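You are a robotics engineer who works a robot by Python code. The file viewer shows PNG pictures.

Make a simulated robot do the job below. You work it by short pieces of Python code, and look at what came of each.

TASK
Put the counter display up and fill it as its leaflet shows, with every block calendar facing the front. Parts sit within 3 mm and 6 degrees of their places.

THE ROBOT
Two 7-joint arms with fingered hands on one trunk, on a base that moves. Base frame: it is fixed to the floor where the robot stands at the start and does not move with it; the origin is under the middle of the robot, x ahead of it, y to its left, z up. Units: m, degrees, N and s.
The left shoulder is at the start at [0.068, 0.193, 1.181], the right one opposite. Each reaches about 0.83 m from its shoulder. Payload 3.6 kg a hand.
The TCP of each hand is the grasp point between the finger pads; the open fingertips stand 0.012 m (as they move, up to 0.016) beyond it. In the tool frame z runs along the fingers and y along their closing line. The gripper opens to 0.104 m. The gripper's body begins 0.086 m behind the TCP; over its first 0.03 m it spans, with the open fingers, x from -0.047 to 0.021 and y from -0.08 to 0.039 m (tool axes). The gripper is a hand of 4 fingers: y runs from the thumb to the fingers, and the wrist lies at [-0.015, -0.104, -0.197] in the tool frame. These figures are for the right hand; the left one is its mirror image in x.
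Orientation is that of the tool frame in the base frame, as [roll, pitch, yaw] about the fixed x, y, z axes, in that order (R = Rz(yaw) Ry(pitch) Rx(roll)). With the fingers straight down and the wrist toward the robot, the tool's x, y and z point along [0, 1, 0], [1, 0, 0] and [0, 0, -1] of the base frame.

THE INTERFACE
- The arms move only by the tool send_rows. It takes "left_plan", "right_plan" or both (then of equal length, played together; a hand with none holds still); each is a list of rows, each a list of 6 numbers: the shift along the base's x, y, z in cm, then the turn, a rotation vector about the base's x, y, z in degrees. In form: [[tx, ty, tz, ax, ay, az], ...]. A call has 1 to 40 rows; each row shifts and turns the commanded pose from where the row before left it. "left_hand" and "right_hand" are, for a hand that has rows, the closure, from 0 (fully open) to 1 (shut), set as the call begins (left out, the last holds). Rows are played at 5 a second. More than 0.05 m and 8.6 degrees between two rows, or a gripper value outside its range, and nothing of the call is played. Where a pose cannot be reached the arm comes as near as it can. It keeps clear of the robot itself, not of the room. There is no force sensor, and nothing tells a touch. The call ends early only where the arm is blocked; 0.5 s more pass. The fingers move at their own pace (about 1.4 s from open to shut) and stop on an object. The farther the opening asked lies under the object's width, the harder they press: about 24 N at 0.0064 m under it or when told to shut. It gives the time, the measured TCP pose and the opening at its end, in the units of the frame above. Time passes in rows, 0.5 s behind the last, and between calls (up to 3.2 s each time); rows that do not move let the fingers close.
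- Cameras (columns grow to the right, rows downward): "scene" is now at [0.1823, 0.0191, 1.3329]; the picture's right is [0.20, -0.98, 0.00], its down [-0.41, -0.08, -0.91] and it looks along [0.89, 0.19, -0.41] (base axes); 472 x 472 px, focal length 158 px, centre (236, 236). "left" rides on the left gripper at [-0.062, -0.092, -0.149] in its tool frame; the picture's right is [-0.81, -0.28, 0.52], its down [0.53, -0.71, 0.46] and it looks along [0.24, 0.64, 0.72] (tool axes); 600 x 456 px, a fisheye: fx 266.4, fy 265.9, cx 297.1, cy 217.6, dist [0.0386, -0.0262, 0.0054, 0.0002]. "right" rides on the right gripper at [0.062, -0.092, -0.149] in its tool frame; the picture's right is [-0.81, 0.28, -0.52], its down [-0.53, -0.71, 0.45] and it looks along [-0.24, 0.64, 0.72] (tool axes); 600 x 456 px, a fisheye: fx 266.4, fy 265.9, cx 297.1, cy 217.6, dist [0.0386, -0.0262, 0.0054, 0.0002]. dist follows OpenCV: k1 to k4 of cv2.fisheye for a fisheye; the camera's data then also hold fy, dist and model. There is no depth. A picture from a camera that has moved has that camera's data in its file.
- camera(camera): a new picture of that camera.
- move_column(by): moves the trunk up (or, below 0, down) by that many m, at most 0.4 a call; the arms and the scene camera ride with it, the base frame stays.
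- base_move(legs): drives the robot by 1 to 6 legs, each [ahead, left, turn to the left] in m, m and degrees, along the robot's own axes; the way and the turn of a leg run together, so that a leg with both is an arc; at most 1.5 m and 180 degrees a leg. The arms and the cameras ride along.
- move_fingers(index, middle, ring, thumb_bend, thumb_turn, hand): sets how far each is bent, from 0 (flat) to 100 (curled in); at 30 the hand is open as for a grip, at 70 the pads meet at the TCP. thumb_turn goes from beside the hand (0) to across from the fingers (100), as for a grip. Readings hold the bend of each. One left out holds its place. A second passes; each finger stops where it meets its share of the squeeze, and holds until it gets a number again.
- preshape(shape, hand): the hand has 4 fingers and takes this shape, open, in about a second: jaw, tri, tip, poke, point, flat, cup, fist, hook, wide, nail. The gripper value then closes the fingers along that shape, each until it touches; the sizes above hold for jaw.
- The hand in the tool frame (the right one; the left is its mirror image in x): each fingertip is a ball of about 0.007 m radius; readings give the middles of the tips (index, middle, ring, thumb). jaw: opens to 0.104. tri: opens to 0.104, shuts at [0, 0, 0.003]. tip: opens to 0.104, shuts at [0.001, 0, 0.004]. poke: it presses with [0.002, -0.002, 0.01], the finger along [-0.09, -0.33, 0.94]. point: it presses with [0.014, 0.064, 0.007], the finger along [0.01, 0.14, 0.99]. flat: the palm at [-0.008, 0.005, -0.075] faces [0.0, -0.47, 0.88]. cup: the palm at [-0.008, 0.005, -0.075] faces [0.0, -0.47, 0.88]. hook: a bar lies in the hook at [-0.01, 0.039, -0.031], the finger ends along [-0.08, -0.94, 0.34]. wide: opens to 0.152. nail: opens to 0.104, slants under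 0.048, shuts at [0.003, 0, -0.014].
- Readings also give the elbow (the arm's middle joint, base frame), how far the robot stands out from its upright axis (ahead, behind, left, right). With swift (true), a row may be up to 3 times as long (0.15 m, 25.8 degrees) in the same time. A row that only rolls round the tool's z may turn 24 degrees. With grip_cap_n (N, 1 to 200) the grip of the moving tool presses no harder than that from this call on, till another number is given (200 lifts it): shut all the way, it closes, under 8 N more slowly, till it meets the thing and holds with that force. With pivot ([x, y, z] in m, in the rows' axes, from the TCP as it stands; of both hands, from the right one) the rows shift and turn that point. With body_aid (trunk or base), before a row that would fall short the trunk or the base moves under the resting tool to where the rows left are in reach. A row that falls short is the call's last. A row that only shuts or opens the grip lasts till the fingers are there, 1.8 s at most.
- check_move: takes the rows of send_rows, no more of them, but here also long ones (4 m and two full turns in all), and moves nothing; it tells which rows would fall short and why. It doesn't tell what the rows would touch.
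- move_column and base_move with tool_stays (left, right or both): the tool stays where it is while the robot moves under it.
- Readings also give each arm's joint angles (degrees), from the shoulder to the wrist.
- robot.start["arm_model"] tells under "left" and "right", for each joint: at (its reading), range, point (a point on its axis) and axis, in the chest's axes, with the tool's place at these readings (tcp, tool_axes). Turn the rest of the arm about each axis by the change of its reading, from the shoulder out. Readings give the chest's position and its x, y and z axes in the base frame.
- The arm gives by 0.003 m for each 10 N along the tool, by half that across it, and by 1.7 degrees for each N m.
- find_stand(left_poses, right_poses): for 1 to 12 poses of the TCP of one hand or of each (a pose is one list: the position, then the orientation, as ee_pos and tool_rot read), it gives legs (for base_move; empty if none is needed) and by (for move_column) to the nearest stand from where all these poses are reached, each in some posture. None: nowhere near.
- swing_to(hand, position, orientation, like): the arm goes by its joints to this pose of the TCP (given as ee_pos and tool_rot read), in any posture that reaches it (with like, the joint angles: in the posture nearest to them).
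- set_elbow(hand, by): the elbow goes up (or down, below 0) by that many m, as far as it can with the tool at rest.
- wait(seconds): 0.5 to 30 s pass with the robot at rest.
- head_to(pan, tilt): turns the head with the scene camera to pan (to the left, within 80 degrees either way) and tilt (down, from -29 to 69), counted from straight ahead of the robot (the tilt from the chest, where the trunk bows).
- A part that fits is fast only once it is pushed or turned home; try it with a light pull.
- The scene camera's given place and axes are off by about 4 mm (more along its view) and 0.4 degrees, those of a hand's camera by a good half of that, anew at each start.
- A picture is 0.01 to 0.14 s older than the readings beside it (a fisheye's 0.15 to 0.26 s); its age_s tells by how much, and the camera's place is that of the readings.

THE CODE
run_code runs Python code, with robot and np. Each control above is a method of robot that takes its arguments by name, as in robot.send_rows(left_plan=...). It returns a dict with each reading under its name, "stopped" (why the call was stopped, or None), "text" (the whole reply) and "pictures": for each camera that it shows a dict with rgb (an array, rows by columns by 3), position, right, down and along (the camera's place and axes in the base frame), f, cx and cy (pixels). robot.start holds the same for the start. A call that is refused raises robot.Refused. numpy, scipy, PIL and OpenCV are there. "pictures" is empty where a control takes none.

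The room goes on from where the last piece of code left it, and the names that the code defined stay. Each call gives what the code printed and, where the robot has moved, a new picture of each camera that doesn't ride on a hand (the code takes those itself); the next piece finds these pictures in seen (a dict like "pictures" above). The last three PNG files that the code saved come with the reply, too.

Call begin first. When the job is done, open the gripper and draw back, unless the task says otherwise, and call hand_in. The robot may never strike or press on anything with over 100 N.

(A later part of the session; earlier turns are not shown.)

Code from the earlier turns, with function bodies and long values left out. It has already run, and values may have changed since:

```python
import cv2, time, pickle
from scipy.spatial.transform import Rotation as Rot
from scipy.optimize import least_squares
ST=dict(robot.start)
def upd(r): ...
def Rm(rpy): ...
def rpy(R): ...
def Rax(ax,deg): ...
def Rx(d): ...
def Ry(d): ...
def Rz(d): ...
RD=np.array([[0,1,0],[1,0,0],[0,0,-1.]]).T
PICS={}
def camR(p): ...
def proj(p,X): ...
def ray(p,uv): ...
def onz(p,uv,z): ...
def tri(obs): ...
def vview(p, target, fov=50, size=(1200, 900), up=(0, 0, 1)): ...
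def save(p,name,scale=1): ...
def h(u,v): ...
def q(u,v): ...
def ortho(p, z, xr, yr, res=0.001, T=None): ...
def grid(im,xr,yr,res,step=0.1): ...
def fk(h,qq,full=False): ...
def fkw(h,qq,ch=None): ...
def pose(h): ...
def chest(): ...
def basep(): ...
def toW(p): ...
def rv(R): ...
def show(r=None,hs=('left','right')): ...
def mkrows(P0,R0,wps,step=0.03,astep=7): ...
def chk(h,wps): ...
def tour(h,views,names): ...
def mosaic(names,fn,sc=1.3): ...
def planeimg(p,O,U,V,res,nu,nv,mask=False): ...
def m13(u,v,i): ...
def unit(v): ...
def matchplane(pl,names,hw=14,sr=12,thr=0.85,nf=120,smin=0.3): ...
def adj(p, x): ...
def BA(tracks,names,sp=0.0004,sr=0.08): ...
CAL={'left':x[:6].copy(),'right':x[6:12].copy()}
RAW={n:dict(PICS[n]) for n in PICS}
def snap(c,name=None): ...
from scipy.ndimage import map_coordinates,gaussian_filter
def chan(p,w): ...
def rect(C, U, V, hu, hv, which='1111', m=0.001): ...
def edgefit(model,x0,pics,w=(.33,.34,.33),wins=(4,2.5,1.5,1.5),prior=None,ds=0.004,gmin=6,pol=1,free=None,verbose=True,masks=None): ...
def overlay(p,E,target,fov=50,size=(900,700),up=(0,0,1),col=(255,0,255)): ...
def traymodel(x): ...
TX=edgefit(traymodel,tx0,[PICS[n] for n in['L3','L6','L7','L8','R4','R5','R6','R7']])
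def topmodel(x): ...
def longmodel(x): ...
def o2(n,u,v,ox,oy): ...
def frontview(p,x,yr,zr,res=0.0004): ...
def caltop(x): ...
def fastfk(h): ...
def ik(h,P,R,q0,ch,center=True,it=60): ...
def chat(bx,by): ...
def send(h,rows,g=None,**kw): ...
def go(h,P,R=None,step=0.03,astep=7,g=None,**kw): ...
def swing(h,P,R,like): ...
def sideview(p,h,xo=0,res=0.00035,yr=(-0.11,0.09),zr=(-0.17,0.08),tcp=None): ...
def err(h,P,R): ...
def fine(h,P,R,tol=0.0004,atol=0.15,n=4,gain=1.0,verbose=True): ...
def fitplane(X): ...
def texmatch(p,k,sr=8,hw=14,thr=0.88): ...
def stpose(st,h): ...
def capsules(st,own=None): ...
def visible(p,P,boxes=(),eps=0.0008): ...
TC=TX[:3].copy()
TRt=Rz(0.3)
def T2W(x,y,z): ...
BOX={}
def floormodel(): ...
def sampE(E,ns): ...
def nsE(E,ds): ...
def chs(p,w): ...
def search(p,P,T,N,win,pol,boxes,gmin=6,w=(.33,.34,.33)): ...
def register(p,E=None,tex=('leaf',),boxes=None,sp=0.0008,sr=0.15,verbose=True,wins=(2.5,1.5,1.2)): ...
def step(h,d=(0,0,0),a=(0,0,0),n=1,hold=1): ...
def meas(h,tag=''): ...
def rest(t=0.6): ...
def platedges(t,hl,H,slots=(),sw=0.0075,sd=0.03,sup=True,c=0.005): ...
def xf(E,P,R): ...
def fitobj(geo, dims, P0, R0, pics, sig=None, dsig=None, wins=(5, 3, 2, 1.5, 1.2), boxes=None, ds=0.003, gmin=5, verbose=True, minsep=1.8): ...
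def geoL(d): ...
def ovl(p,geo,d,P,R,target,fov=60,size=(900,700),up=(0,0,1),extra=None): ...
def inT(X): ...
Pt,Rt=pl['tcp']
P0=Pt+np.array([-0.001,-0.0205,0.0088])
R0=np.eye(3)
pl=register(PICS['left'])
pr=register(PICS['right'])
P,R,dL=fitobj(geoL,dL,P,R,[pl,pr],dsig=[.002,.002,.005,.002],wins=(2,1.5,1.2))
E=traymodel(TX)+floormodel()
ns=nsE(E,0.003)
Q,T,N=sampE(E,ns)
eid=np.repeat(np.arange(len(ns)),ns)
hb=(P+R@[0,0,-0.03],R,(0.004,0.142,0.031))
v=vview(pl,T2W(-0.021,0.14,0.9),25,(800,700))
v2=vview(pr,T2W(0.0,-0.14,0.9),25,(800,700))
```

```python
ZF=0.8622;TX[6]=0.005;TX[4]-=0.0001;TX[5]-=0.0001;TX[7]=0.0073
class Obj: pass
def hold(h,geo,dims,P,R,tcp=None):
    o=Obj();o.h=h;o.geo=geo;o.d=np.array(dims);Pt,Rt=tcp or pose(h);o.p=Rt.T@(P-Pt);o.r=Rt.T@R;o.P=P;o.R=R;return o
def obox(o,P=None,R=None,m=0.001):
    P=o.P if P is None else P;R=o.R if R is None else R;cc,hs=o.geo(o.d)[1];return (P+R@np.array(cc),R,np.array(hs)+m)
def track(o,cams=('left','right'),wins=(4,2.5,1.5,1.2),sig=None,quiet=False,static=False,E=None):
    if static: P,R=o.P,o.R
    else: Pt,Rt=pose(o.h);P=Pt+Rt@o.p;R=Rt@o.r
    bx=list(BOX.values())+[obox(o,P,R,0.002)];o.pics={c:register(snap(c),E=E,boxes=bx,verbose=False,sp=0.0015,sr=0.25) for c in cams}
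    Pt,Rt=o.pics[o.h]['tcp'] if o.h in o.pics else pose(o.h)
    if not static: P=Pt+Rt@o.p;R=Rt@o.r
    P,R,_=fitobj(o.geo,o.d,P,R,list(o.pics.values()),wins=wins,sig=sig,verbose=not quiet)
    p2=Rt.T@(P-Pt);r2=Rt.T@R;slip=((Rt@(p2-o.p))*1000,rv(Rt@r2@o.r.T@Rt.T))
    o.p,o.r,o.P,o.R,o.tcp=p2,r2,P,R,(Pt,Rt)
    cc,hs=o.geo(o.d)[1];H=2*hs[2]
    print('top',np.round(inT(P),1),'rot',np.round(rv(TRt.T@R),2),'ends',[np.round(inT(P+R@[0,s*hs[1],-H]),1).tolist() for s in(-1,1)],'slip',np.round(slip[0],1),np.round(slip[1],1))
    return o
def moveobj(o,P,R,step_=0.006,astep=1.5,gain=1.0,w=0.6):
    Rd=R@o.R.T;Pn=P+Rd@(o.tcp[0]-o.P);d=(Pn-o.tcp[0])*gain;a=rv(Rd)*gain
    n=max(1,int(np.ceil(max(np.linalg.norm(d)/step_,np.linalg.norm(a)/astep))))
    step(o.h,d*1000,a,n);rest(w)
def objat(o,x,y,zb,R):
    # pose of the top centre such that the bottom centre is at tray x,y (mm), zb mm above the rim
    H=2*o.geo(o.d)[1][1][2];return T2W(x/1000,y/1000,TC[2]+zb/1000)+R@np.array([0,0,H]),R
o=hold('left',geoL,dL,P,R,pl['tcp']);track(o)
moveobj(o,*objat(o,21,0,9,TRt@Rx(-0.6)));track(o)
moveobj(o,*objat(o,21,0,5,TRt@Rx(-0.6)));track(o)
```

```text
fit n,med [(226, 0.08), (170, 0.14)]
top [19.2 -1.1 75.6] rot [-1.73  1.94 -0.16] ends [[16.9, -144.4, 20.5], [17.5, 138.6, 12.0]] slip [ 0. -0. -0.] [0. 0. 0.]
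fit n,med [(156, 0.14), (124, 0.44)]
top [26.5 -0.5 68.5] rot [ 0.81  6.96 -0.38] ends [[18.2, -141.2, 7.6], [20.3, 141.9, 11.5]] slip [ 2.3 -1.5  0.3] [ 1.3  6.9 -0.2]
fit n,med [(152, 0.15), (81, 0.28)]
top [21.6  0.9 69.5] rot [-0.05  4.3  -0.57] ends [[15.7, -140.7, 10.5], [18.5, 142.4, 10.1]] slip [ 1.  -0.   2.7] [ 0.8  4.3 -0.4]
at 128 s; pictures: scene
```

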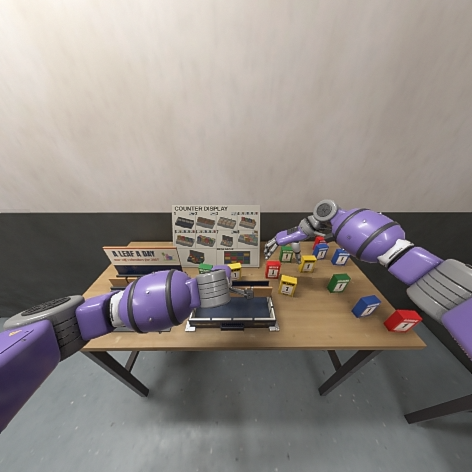

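```python
print(ST['left_fingertips'],ST['left_bend']);show()
save(ovl(o.pics['left'],geoL,dL,o.P,o.R,o.P+[0,-0.02,-0.03],105,(1600,900)),'a');save(ovl(o.pics['right'],geoL,dL,o.P,o.R,o.P+[0,-0.07,-0.02],50,(900,1100)),'b')
```

```text
[[-0.0087, 0.006, 0.005], [0.0081, 0.0066, 0.004], [0.0247, -0.0042, -0.0648], [0.0002, -0.0094, 0.0028]] [69.0, 70.0, 100.0, 70.0, 100.0]
left [0.5914 0.1659 0.9622] rot [-0.1 -8.8  0.6] w 0.0 q [66.4, 30.9, -77.9, 114.2, 14.1, -86.0, 78.9] el [0.38 0.46 1.13]
right [ 0.6793 -0.0475  1.0193] rot [ 0.   0.2 75. ] w 0.1039 q [80.4, 37.8, -62.4, 65.2, 98.7, -72.7, -56.3] el [ 0.39 -0.24  1.21]
base [0.1231 0.1279 0.    ] chest [0.1232 0.1281 1.2961] t 128.2
at 128 s; pictures: a.png, b.png
```

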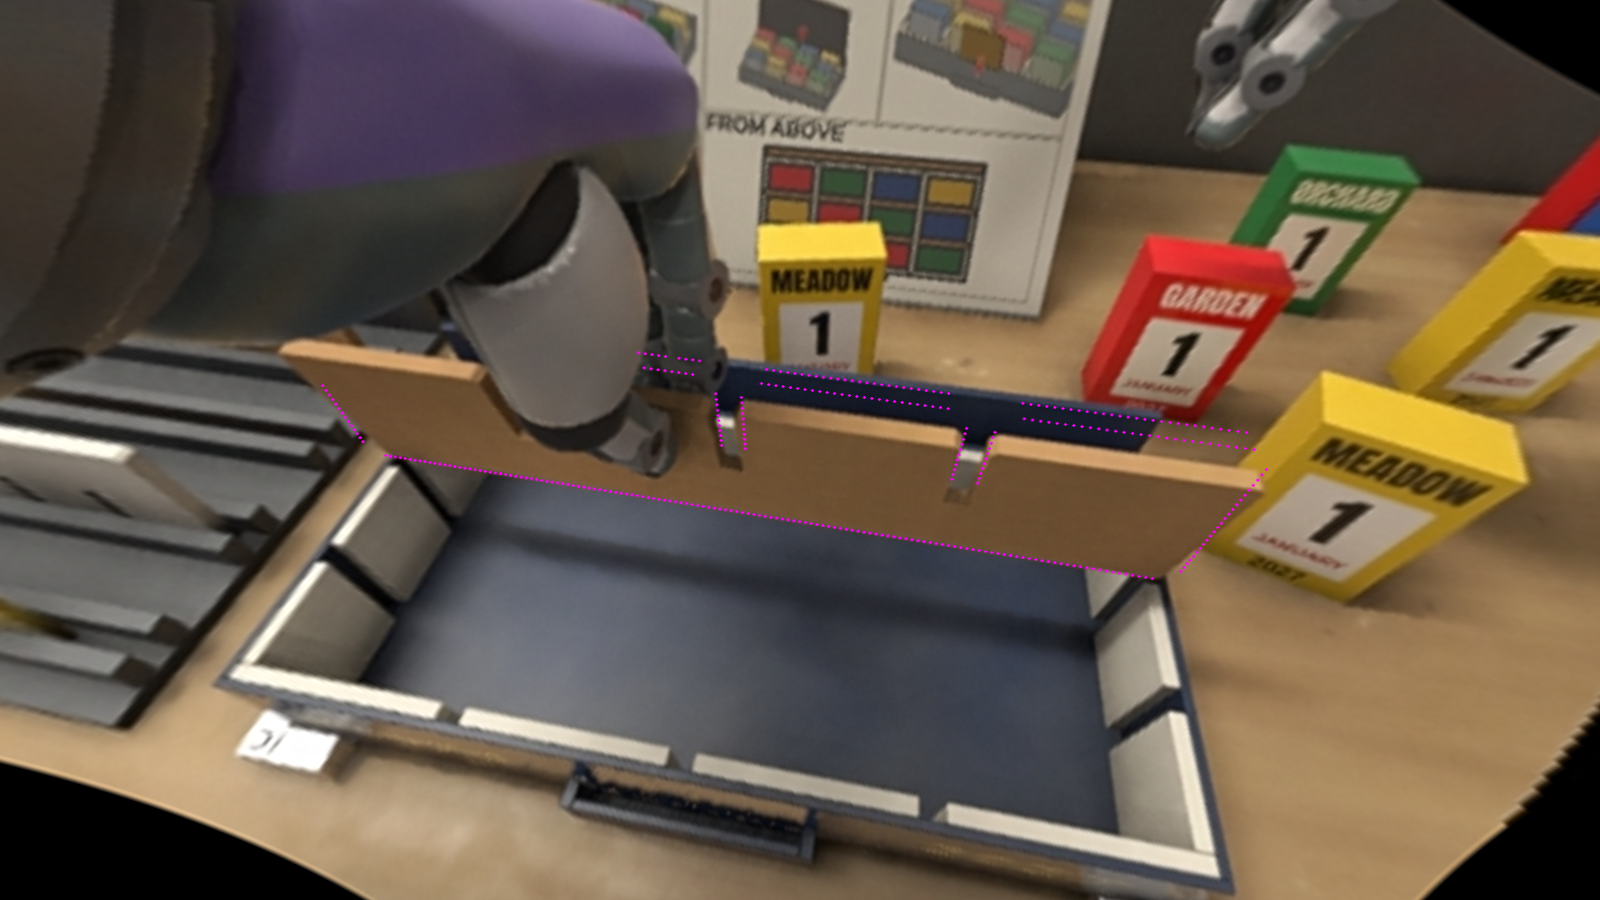

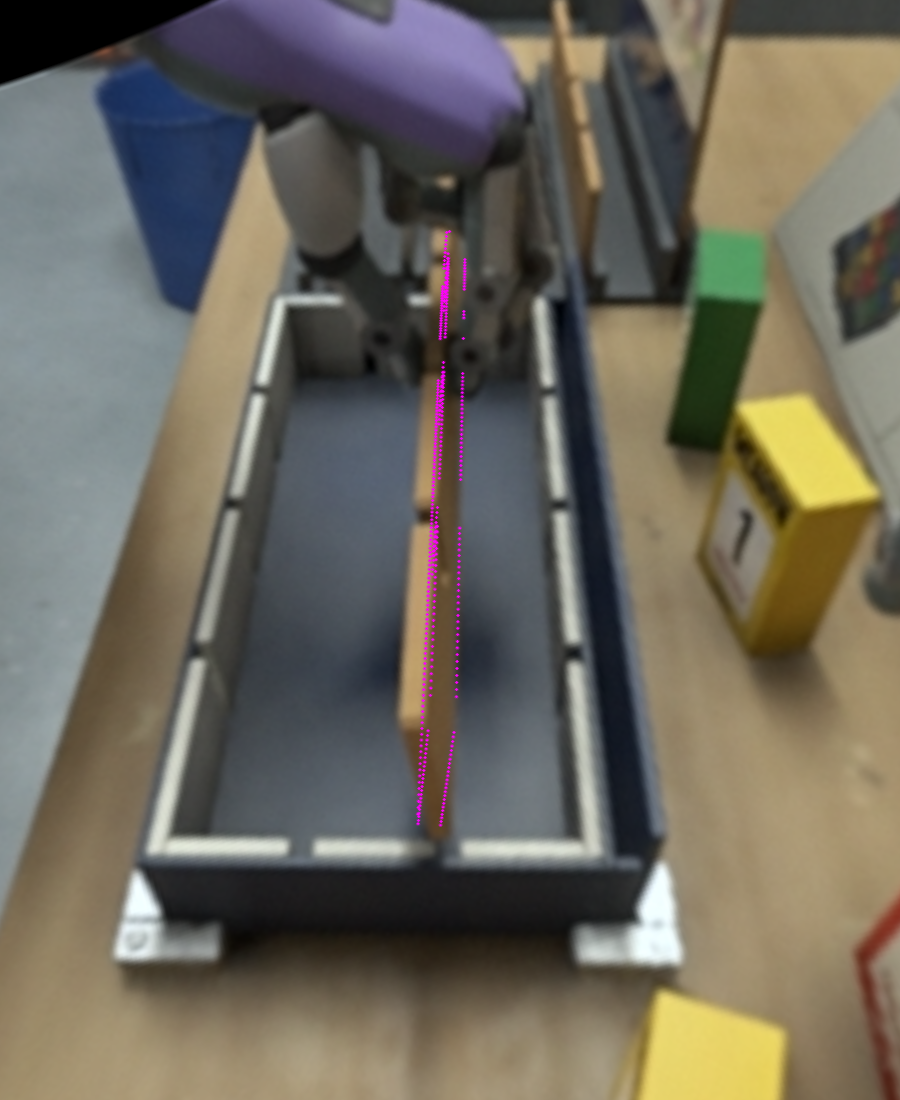

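```python
def gmaps(p,s):
    key=('g',s)
    if key not in p:
        I=np.sqrt(p['rgb'].astype(np.float32)+4)*16
        gx=gaussian_filter(I,(s,s,0),order=(0,1,0));gy=gaussian_filter(I,(s,s,0),order=(1,0,0))
        p[key]=np.stack([(gx*gx).mean(2),(gx*gy).mean(2),(gy*gy).mean(2)],-1)*(s*s+0.6)*6.28
    return p[key]
def bil(M,uv):
    H,W=M.shape[:2];u=np.clip(uv[:,0],0,W-1.001);v=np.clip(uv[:,1],0,H-1.001);i=v.astype(int);j=u.astype(int);a=(v-i)[:,None];b=(u-j)[:,None]
    return M[i,j]*(1-a)*(1-b)+M[i+1,j]*a*(1-b)+M[i,j+1]*(1-a)*b+M[i+1,j+1]*a*b
def scorer(geo,d,P,R,pics,boxes,ds=0.004):
    E,(cc,hs)=geo(d);a,b,c=sampE(E,nsE(E,ds));own=(P+R@np.array(cc),R,hs);V=[]
    for p in pics:
        Q=P+a@R.T;k=visible(p,Q,boxes+[own])
        if not k.any(): continue
        uv=proj(p,Q[k]);t=proj(p,Q[k]+1e-4*b[k]@R.T)-uv;t/=np.linalg.norm(t,axis=1)[:,None]
        V.append((p,a[k],np.c_[t[:,1]**2,-2*t[:,0]*t[:,1],t[:,0]**2]))
    def sc(P,R,s):
        tot=0;n=0
        for p,aa,w in V:
            g=np.sqrt(np.maximum((bil(gmaps(p,s),proj(p,P+aa@R.T))*w).sum(1),0));tot+=(g/(g+25)).sum();n+=len(g)
        return tot/max(n,1)
    return sc
def globfit(geo,d,P0,R0,pics,piv,sig=(1,1,1,2,3,1),boxes=None,n=1500,seed=0,verbose=True):
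    boxes=list(BOX.values()) if boxes is None else boxes
    rng=np.random.default_rng(seed);sig=np.array(sig,float)*np.r_[[.001]*3,[1]*3]
    def ap(x):
        dR=Rot.from_rotvec(np.radians(x[3:])).as_matrix();return piv+dR@(P0-piv)+x[:3],dR@R0
    sc=scorer(geo,d,P0,R0,pics,boxes)
    X=rng.normal(size=(n,6))*sig*rng.uniform(0.2,1.2,(n,1));X[0]=0
    S=np.array([sc(*ap(x),1.3) for x in X])-0.002*((X/sig)**2).sum(1);res=[]
    for x in [X[0]]+list(X[np.argsort(-S)[:5]]):
        P,R=ap(x);P,R,_=fitobj(geo,d,P,R,pics,wins=(2,1.5,1.2),boxes=boxes,verbose=False,sig=[.002,.002,.002,2,2,2])
        res.append((scorer(geo,d,P,R,pics,boxes)(P,R,0.6),P,R))
    res.sort(key=lambda r:-r[0])
    if verbose: print('scores',[round(r[0],3) for r in res])
    P,R,_=fitobj(geo,d,res[0][1],res[0][2],pics,wins=(1.5,1.2),boxes=boxes,verbose=verbose)
    return P,R,res[0][0]
def report(o,slip=None):
    cc,hs=o.geo(o.d)[1];H=2*hs[2]
    print('top',np.round(inT(o.P),1),'rot',np.round(rv(TRt.T@o.R),2),'ends',[np.round(inT(o.P+o.R@[0,s*hs[1],-H]),1).tolist() for s in(-1,1)],*(['slip',np.round(slip[0],1),np.round(slip[1],1)] if slip else []))
def track(o,cams=('left','right'),sig=(1,1,1,1.5,2,.7),static=False,E=None,n=600,new=True,verbose=True):
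    if static: P,R=o.P,o.R
    else: Pt,Rt=pose(o.h);P=Pt+Rt@o.p;R=Rt@o.r
    bx=list(BOX.values())+[obox(o,P,R,0.002)];o.pics={c:register(snap(c) if new else PICS[c],E=E,boxes=bx,verbose=False,sp=0.0015,sr=0.25) for c in cams}
    Pt,Rt=o.pics[o.h]['tcp'] if o.h in o.pics else pose(o.h)
    if not static: P=Pt+Rt@o.p;R=Rt@o.r
    P,R,o.score=globfit(o.geo,o.d,P,R,list(o.pics.values()),P if static else Pt+Rt@[0,0,0.004],sig,n=n,verbose=verbose)
    p2=Rt.T@(P-Pt);r2=Rt.T@R;slip=((Rt@(p2-o.p))*1000,rv(Rt@r2@o.r.T@Rt.T))
    o.p,o.r,o.P,o.R,o.tcp,o.slip=p2,r2,P,R,(Pt,Rt),slip
    report(o,slip);return o
def look(o,fov=(105,50),off=((0,-0.02,-0.03),(0,-0.07,-0.02)),sz=((1200,700),(600,700))):
    ims=[ovl(p,o.geo,o.d,o.P,o.R,o.P+np.array(f2),f,s) for p,f,f2,s in zip(o.pics.values(),fov,off,sz)]
    save(np.hstack(ims),'a')
o=hold('left',geoL,dL,P,R,pl['tcp']);t0=time.time()
track(o,sig=(1.5,1.5,1.5,2,3,1),n=1500);print(time.time()-t0);look(o)
```

```text
scores [np.float64(0.523), np.float64(0.523), np.float64(0.523), np.float64(0.523), np.float64(0.5), np.float64(0.448)]
fit n,med [(229, 0.08), (192, 0.17)]
top [14.6  1.9 63. ] rot [-0.39 -6.57 -0.77] ends [[19.4, -140.1, 4.9], [23.3, 143.0, 3.2]] slip [-3.8 -0.6 -3.1] [ 1.8  0.3 -0.6]
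5.382272243499756
at 128 s; pictures: a.png
```

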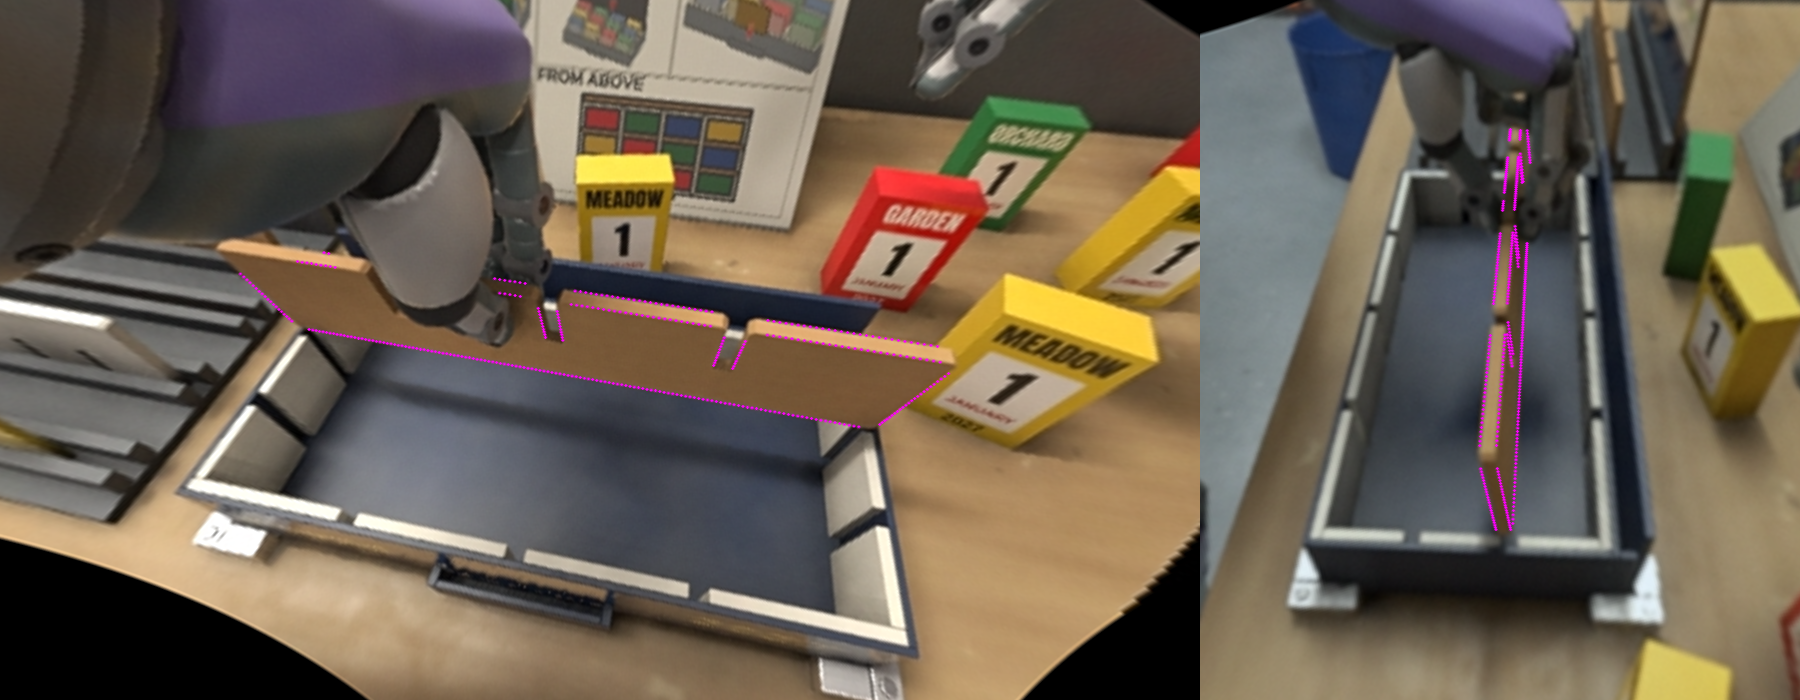

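```python
a_=pl['rgb'][180:360,160:520];b_=o.pics['left']['rgb'][180:360,160:520];c_=PICS['l2']['rgb'][180:360,160:520]
moveobj(o,*objat(o,21,0,10,TRt@Rx(-0.6)));track(o);look(o);print(ST['left_fingertips'])
d_=o.pics['left']['rgb'][180:360,160:520]
save(np.vstack([np.hstack([c_,a_]),np.hstack([b_,d_])]),'b',2.4)
```

```text
scores [np.float64(0.57), np.float64(0.57), np.float64(0.57), np.float64(0.57), np.float64(0.57), np.float64(0.309)]
fit n,med [(230, 0.09), (134, 0.15)]
top [22.   0.6 68.8] rot [-0.27  0.13  1.11] ends [[24.6, -141.2, 10.1], [19.1, 141.8, 8.8]] slip [1.9 0.3 1.7] [-0.  -0.1  1.1]
[[-0.0087, 0.006, 0.005], [0.0091, 0.0077, 0.0033], [0.0247, -0.0042, -0.0648], [-0.0018, -0.0089, 0.0025]]
at 130 s; pictures: scene, a.png, b.png
```

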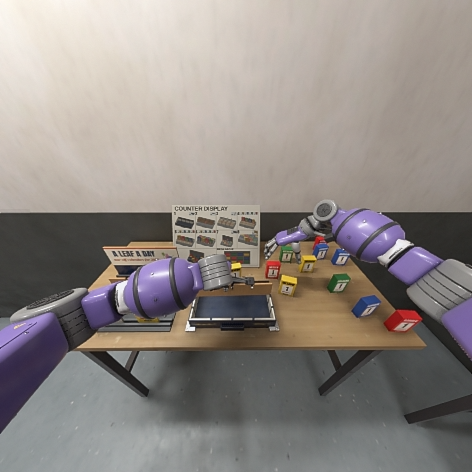

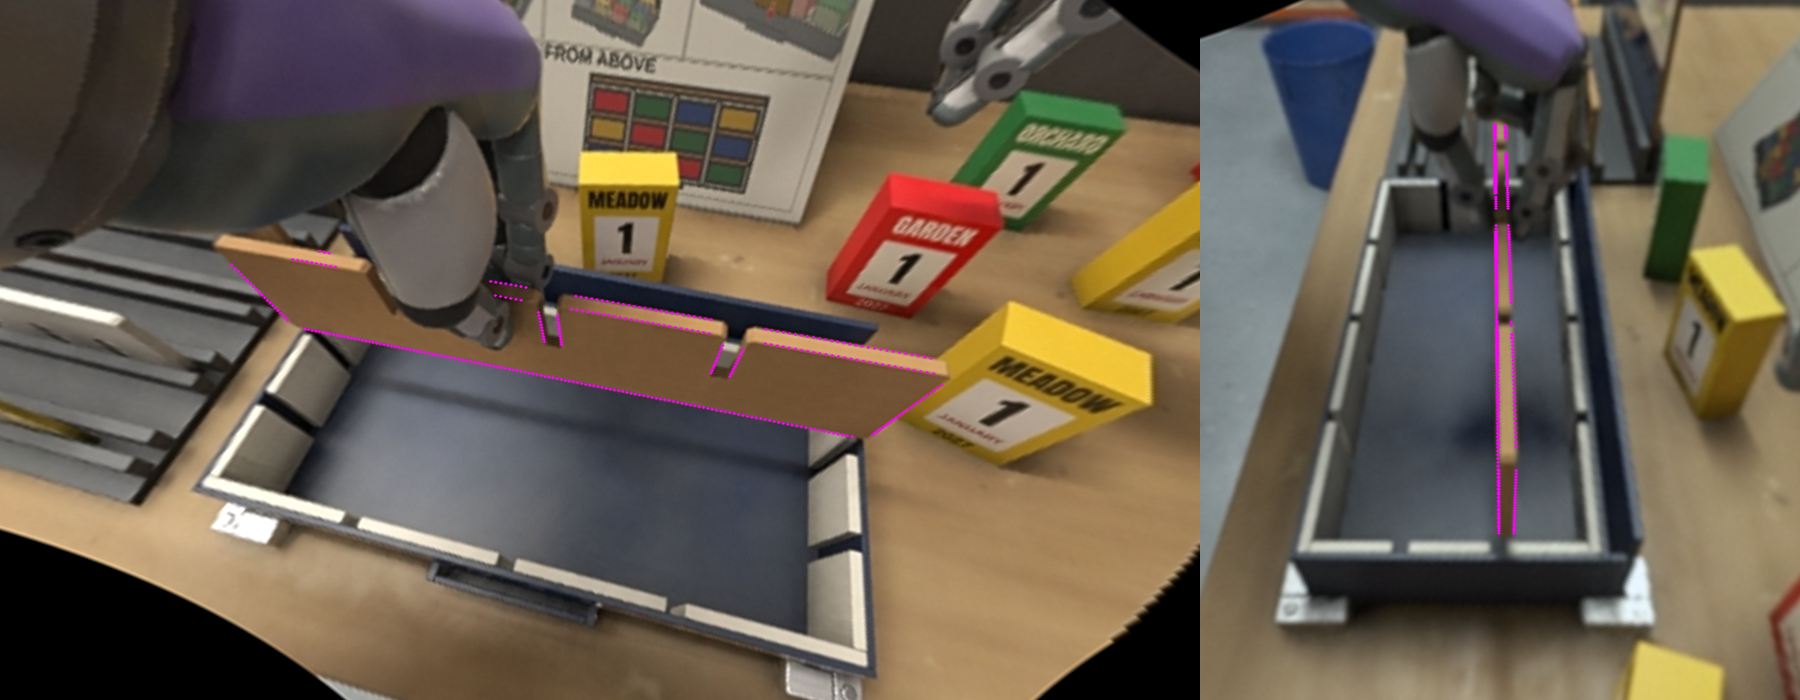

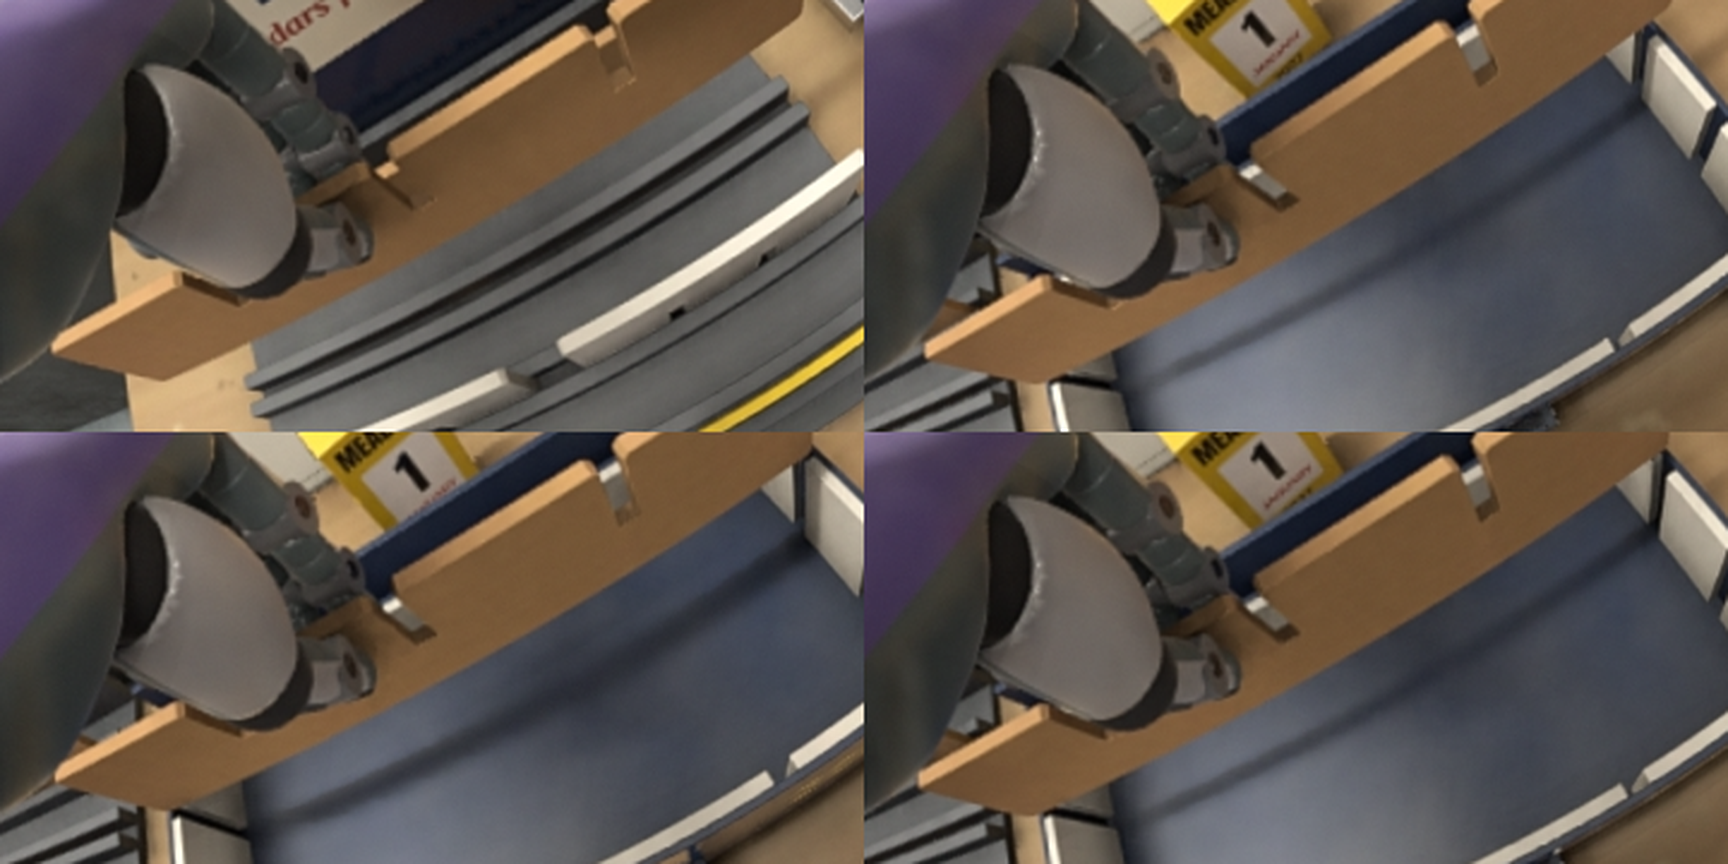

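```python
for n in['L3','L6','L7','g1','pre','gr','l1','l2','left']:
    p=RAW[n];Pt,Rt=p['tcp'];print(n,Rt.T@(p['position']-Pt)*1000,Rt.T@p['along'])
r=robot.camera(camera='left');print(r.keys());print(r['text'][:300])
print(o.p*1000,rv(o.r@RD))
print((pl['tcp'][1].T@(P-pl['tcp'][0]))*1000,rv(pl['tcp'][1].T@R@RD))
for p in(pl,o.pics['left']): Pt,Rt=p['tcp'];print(Rt.T@(p['position']-Pt)*1000,Rt.T@p['along'])
```

```text
L3 [ -61.6768  -92.2367 -149.6581] [0.2452 0.6462 0.7227]
L6 [ -61.5066  -93.1883 -148.568 ] [0.2429 0.6452 0.7243]
L7 [ -62.4884  -91.4595 -150.3789] [0.2439 0.643  0.726 ]
g1 [ -61.3713  -91.9638 -149.4549] [0.2428 0.6442 0.7253]
pre [ -60.6042  -93.1645 -150.2959] [0.2428 0.6447 0.7249]
gr [ -60.5356  -93.0377 -150.4591] [0.2417 0.6439 0.726 ]
l1 [ -60.6942  -91.5224 -149.5487] [0.2434 0.6447 0.7246]
l2 [ -62.8428  -91.8096 -149.4019] [0.2465 0.645  0.7234]
left [ -61.3547  -93.1939 -150.1158] [0.2426 0.645  0.7247]
dict_keys(['stopped', 'text', 'taken', 'pictures'])
taken
[-21.0046  -2.4051  -9.647 ] [ 2.1992 -0.2591  0.0532]
[-20.6973  -0.1794 -10.5107] [ 1.9377 -1.9122  0.2362]
[ -63.6574  -93.8946 -150.8071] [0.2466 0.6424 0.7256]
[ -62.7719  -96.3232 -150.6081] [0.2454 0.6421 0.7262]
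at 130 s; pictures: none, as the robot has not moved
```

```python
MNT={}
for c in['left','right']:
    ps=[p for n,p in RAW.items() if p.get('cam')==c and 'tcp' in p]
    t=np.mean([p['tcp'][1].T@(p['position']-p['tcp'][0]) for p in ps],0);M=np.mean([p['tcp'][1].T@camR(p) for p in ps],0);U_,_,V_=np.linalg.svd(M);M=U_@V_
    print(c,len(ps),t)
    MNT[c]=(t+M@CAL[c][:3],M@Rot.from_rotvec(CAL[c][3:]).as_matrix())
def camtcp(p):
    t,M=MNT[p['cam']];R=camR(p)@M.T;return p['position']-R@t,R
_snap=snap
def snap(c,name=None):
    p=_snap(c,name)
    if c in MNT:
        a=camtcp(p);b=pose(c);P=(a[0]+b[0])/2;U_,_,V_=np.linalg.svd(a[1]+b[1]);R=U_@V_;t,M=MNT[c]
        p['position']=P+R@t;p['right'],p['down'],p['along']=(R@M).T;p['tcp']=(P,R)
    return p
o=hold('left',geoL,dL,o.P,o.R,camtcp(o.pics['left']));track(o)
moveobj(o,*objat(o,21,0,5,TRt@Rx(-0.6)));track(o);look(o)
```

```text
left 17 [-0.0616 -0.0926 -0.1497]
right 13 [ 0.0619 -0.092  -0.1479]
scores [np.float64(0.576), np.float64(0.576), np.float64(0.576), np.float64(0.576), np.float64(0.576), np.float64(0.576)]
fit n,med [(232, 0.08), (134, 0.15)]
top [22.   0.6 68.8] rot [-0.29  0.13  1.1 ] ends [[24.6, -141.2, 10.1], [19.1, 141.8, 8.7]] slip [ 0.  0. -0.] [-0. -0. -0.]
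scores [np.float64(0.559), np.float64(0.559), np.float64(0.559), np.float64(0.559), np.float64(0.559), np.float64(0.559)]
fit n,med [(231, 0.07), (160, 0.15)]
top [21.5  0.6 64.8] rot [-1.43  0.22  0.14] ends [[21.6, -142.4, 9.0], [20.9, 140.6, 1.9]] slip [0.2 0.2 0.3] [-0.7  0.5  0. ]
at 132 s; pictures: scene, a.png
```

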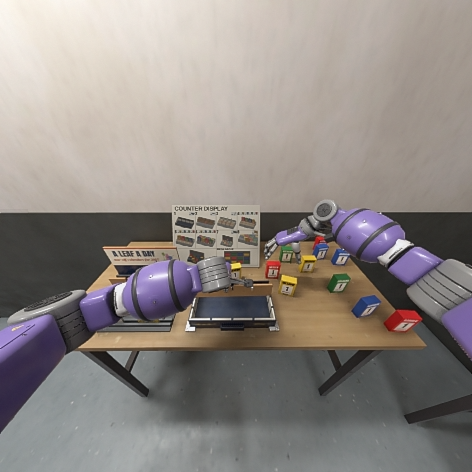

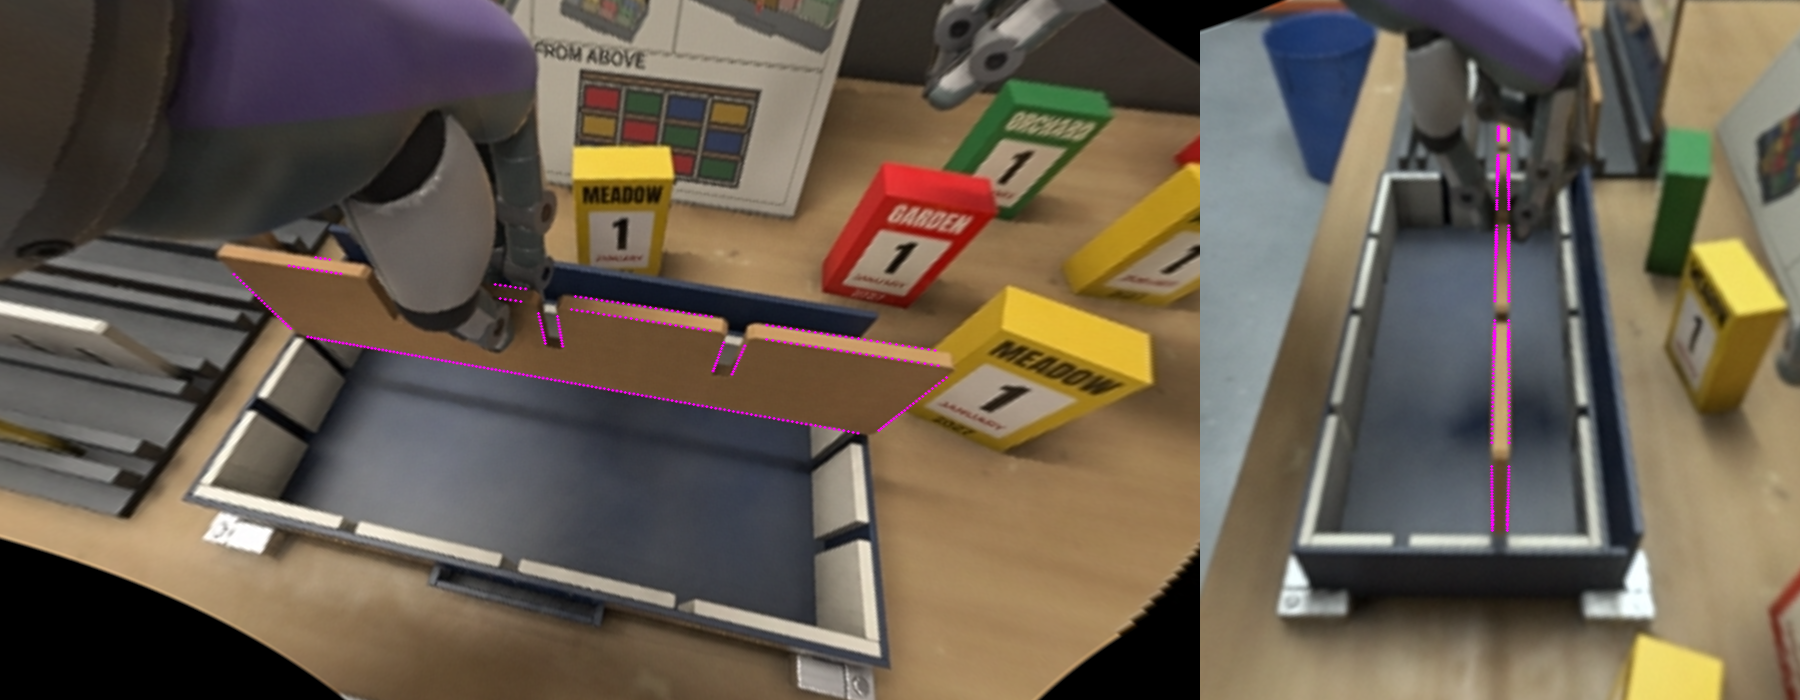

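```python
step('left',(0,0.5,-5),(0.3,0,0),n=2);rest();track(o,verbose=False)
moveobj(o,*objat(o,21,0,-5,TRt@Rx(-0.5)),step_=0.003);track(o,verbose=False);look(o)
```

```text
top [21.5  0.8 59.2] rot [-1.43  0.23  0.15] ends [[21.7, -142.2, 3.4], [20.9, 140.8, -3.7]] slip [-0.  0.  0.] [-0.  0.  0.]
top [20.6  1.9 54.8] rot [-2.01  0.45 -0.56] ends [[18.8, -141.7, 0.4], [21.5, 141.3, -9.5]] slip [-0.1  0.8  0.5] [-1.9  0.3 -0.8]
at 134 s; pictures: scene, a.png
```

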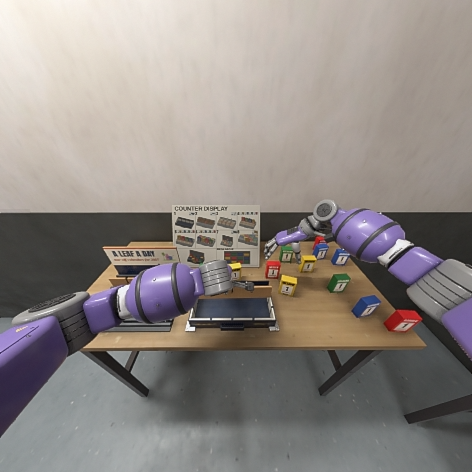

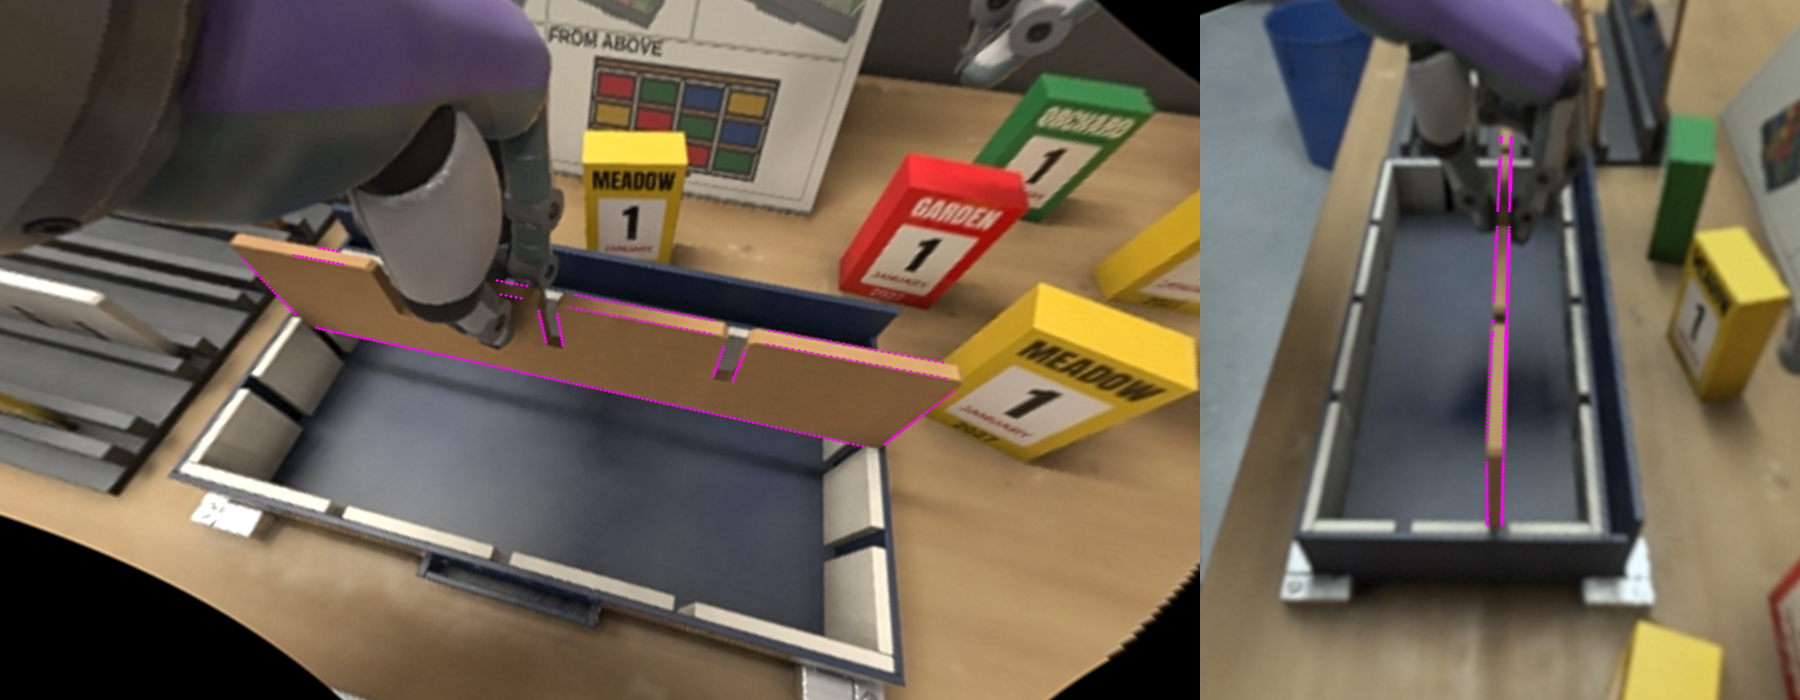

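```python
step('left',(0.9,0,0),(0,0,0.6));rest();track(o,verbose=False);look(o)
```

```text
top [22.   1.8 54.8] rot [-1.73  0.21  0.11] ends [[22.1, -141.5, -0.3], [21.5, 141.5, -8.8]] slip [ 0.2 -0.1  0. ] [ 0.3 -0.2  0.2]
at 136 s; pictures: scene, a.png
```

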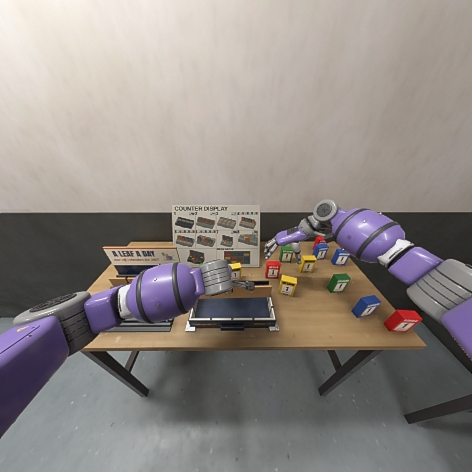

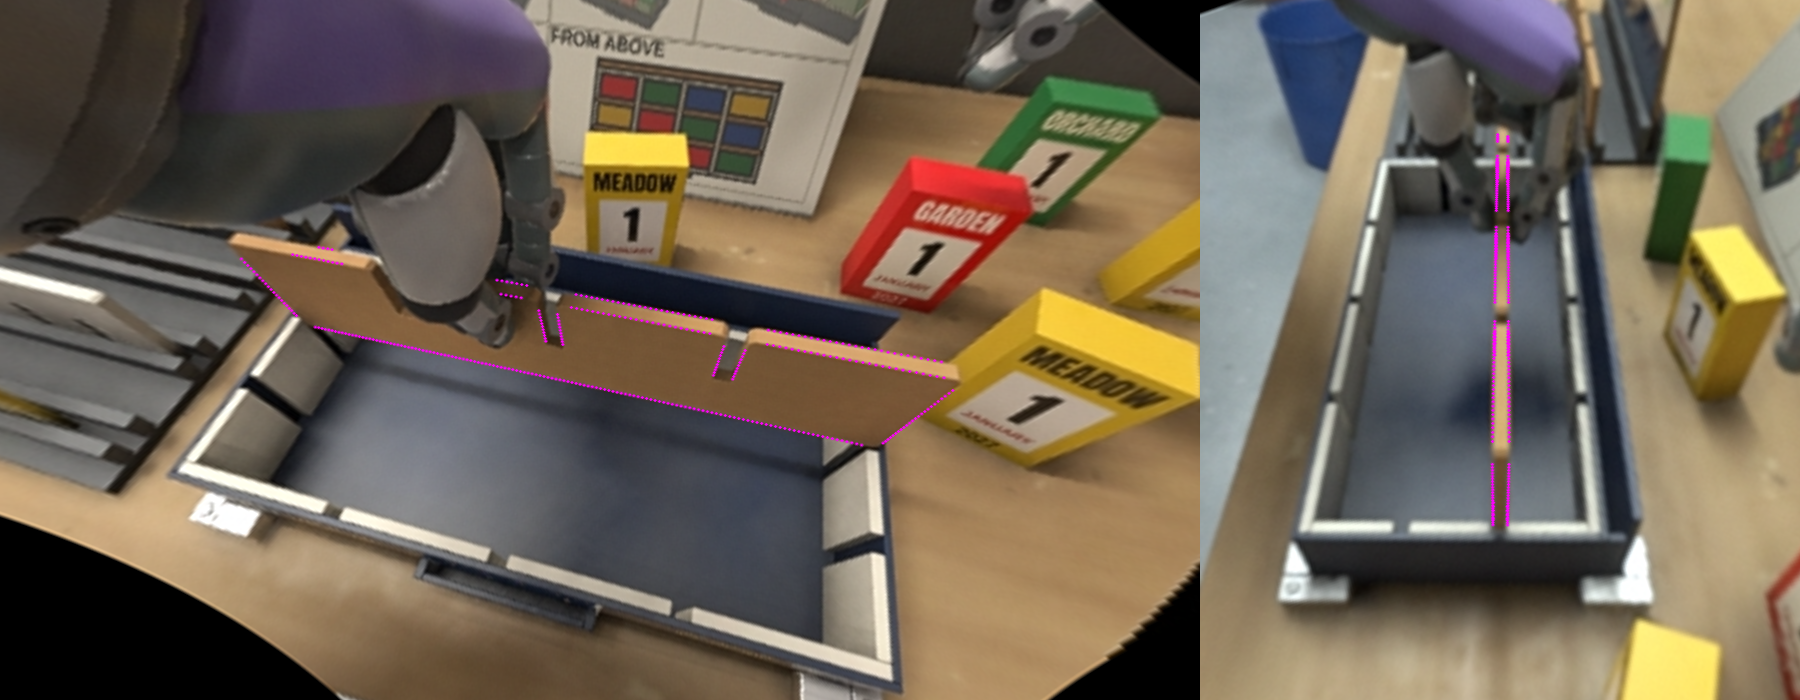

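```python
step('left',(-0.4,0,-2),(0.9,0,-0.1),n=2);rest();track(o,verbose=False)
```

```text
top [21.9  1.  53. ] rot [-1.03  0.21  0.05] ends [[21.8, -141.6, -3.8], [21.6, 141.4, -8.9]] slip [-0.  0.  0.] [-0.  -0.  -0.1]
at 137 s; pictures: scene
```

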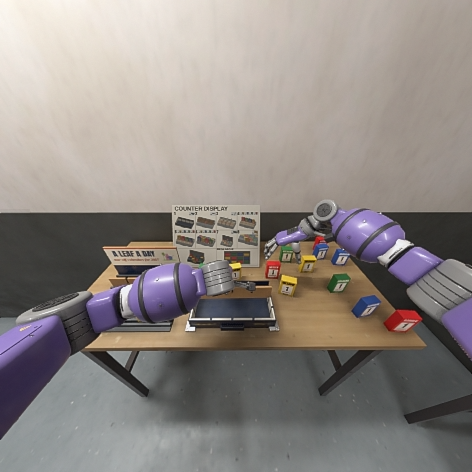

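```python
for zb in(-14,-28,-41):
    moveobj(o,*objat(o,21.1,0,zb,TRt),step_=0.004);track(o,verbose=False,n=300)
    if np.abs(o.slip[0]).max()>1.5 or np.abs(o.slip[1]).max()>1.5: print('slip!');break
look(o)
```

```text
top [20.2  0.1 45.5] rot [ 0.17 -0.21  0.11] ends [[20.7, -141.3, -14.3], [20.2, 141.8, -13.5]] slip [-0.2 -0.   0. ] [ 0.  -0.4  0.1]
top [21.4  0.2 31.4] rot [ 0.02  0.21 -0.06] ends [[21.0, -141.4, -28.0], [21.3, 141.7, -27.9]] slip [ 0.1 -0.  -0. ] [0.1 0.4 0.1]
top [20.7 -0.2 18.9] rot [-0.11 -0.1  -0.03] ends [[20.7, -141.8, -40.2], [20.9, 141.3, -40.7]] slip [-0.2 -0.   0.2] [-0.1 -0.3  0. ]
at 142 s; pictures: scene, a.png
```

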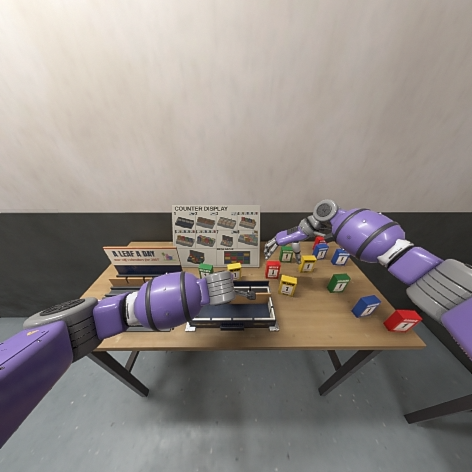

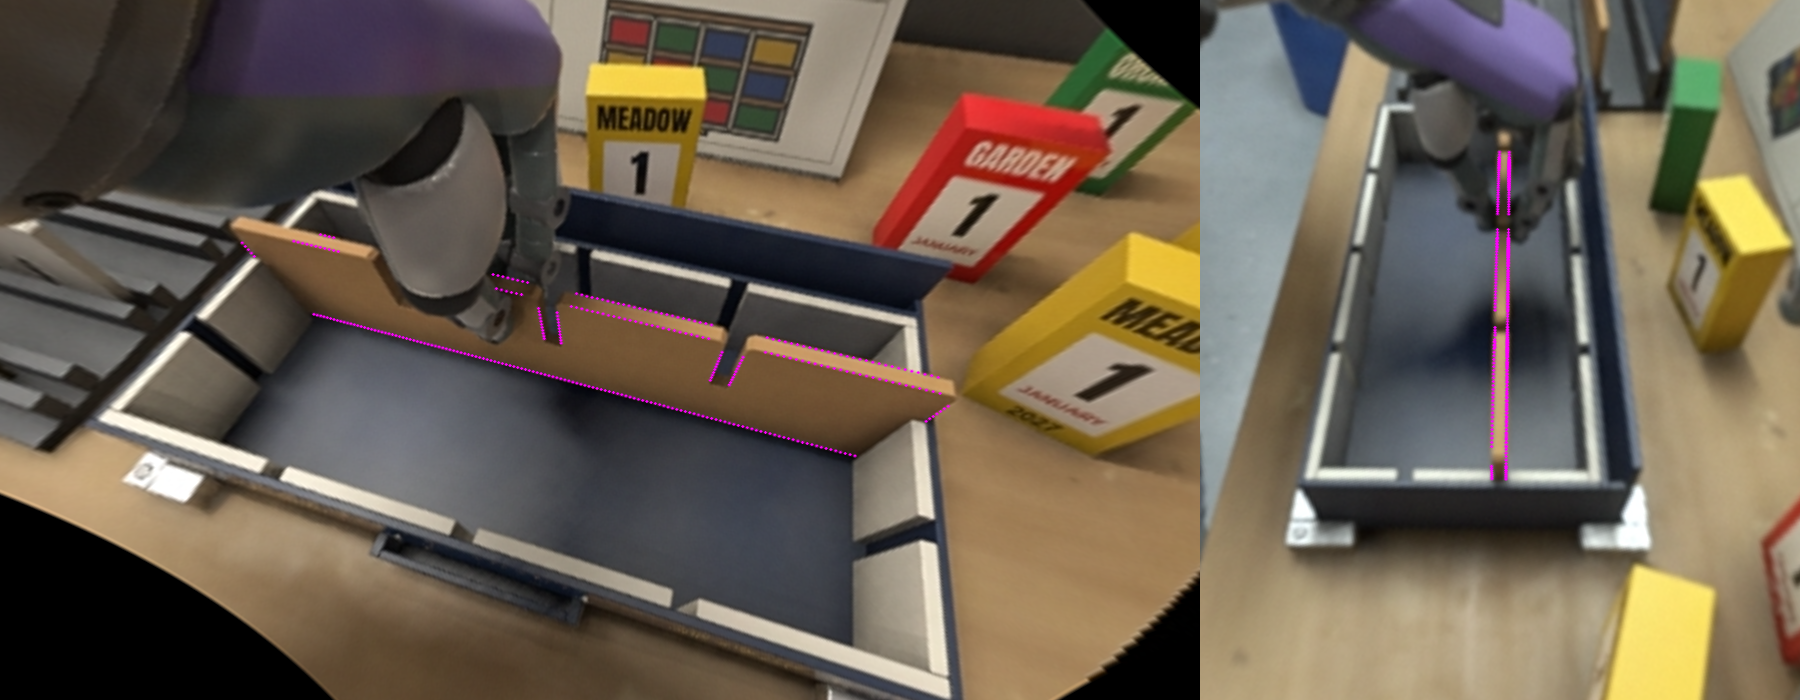

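```python
step('left',(0,0,-5.5),n=2);rest();track(o,verbose=False,n=300)
send('left',[[0]*6],g=0.8);rest();step('left',(0,0,45),n=4);rest()
track(o,static=True,n=300);look(o)
```

```text
top [20.8 -0.7 14.2] rot [ 0.2  -0.2  -0.02] ends [[21.0, -142.1, -45.6], [21.0, 141.0, -44.7]] slip [-0.1 -0.1  0.2] [ 0.3 -0.1  0. ]
scores [np.float64(0.563), np.float64(0.563), np.float64(0.563), np.float64(0.563), np.float64(0.563), np.float64(0.563)]
fit n,med [(215, 0.09), (129, 0.18)]
top [20.8 -0.7 14.2] rot [ 0.18 -0.2  -0.05] ends [[20.9, -142.1, -45.6], [21.1, 141.0, -44.7]] slip [  0.2  -0.3 -43.6] [-0.1 -0.  -0.1]
at 147 s; pictures: scene, a.png
```

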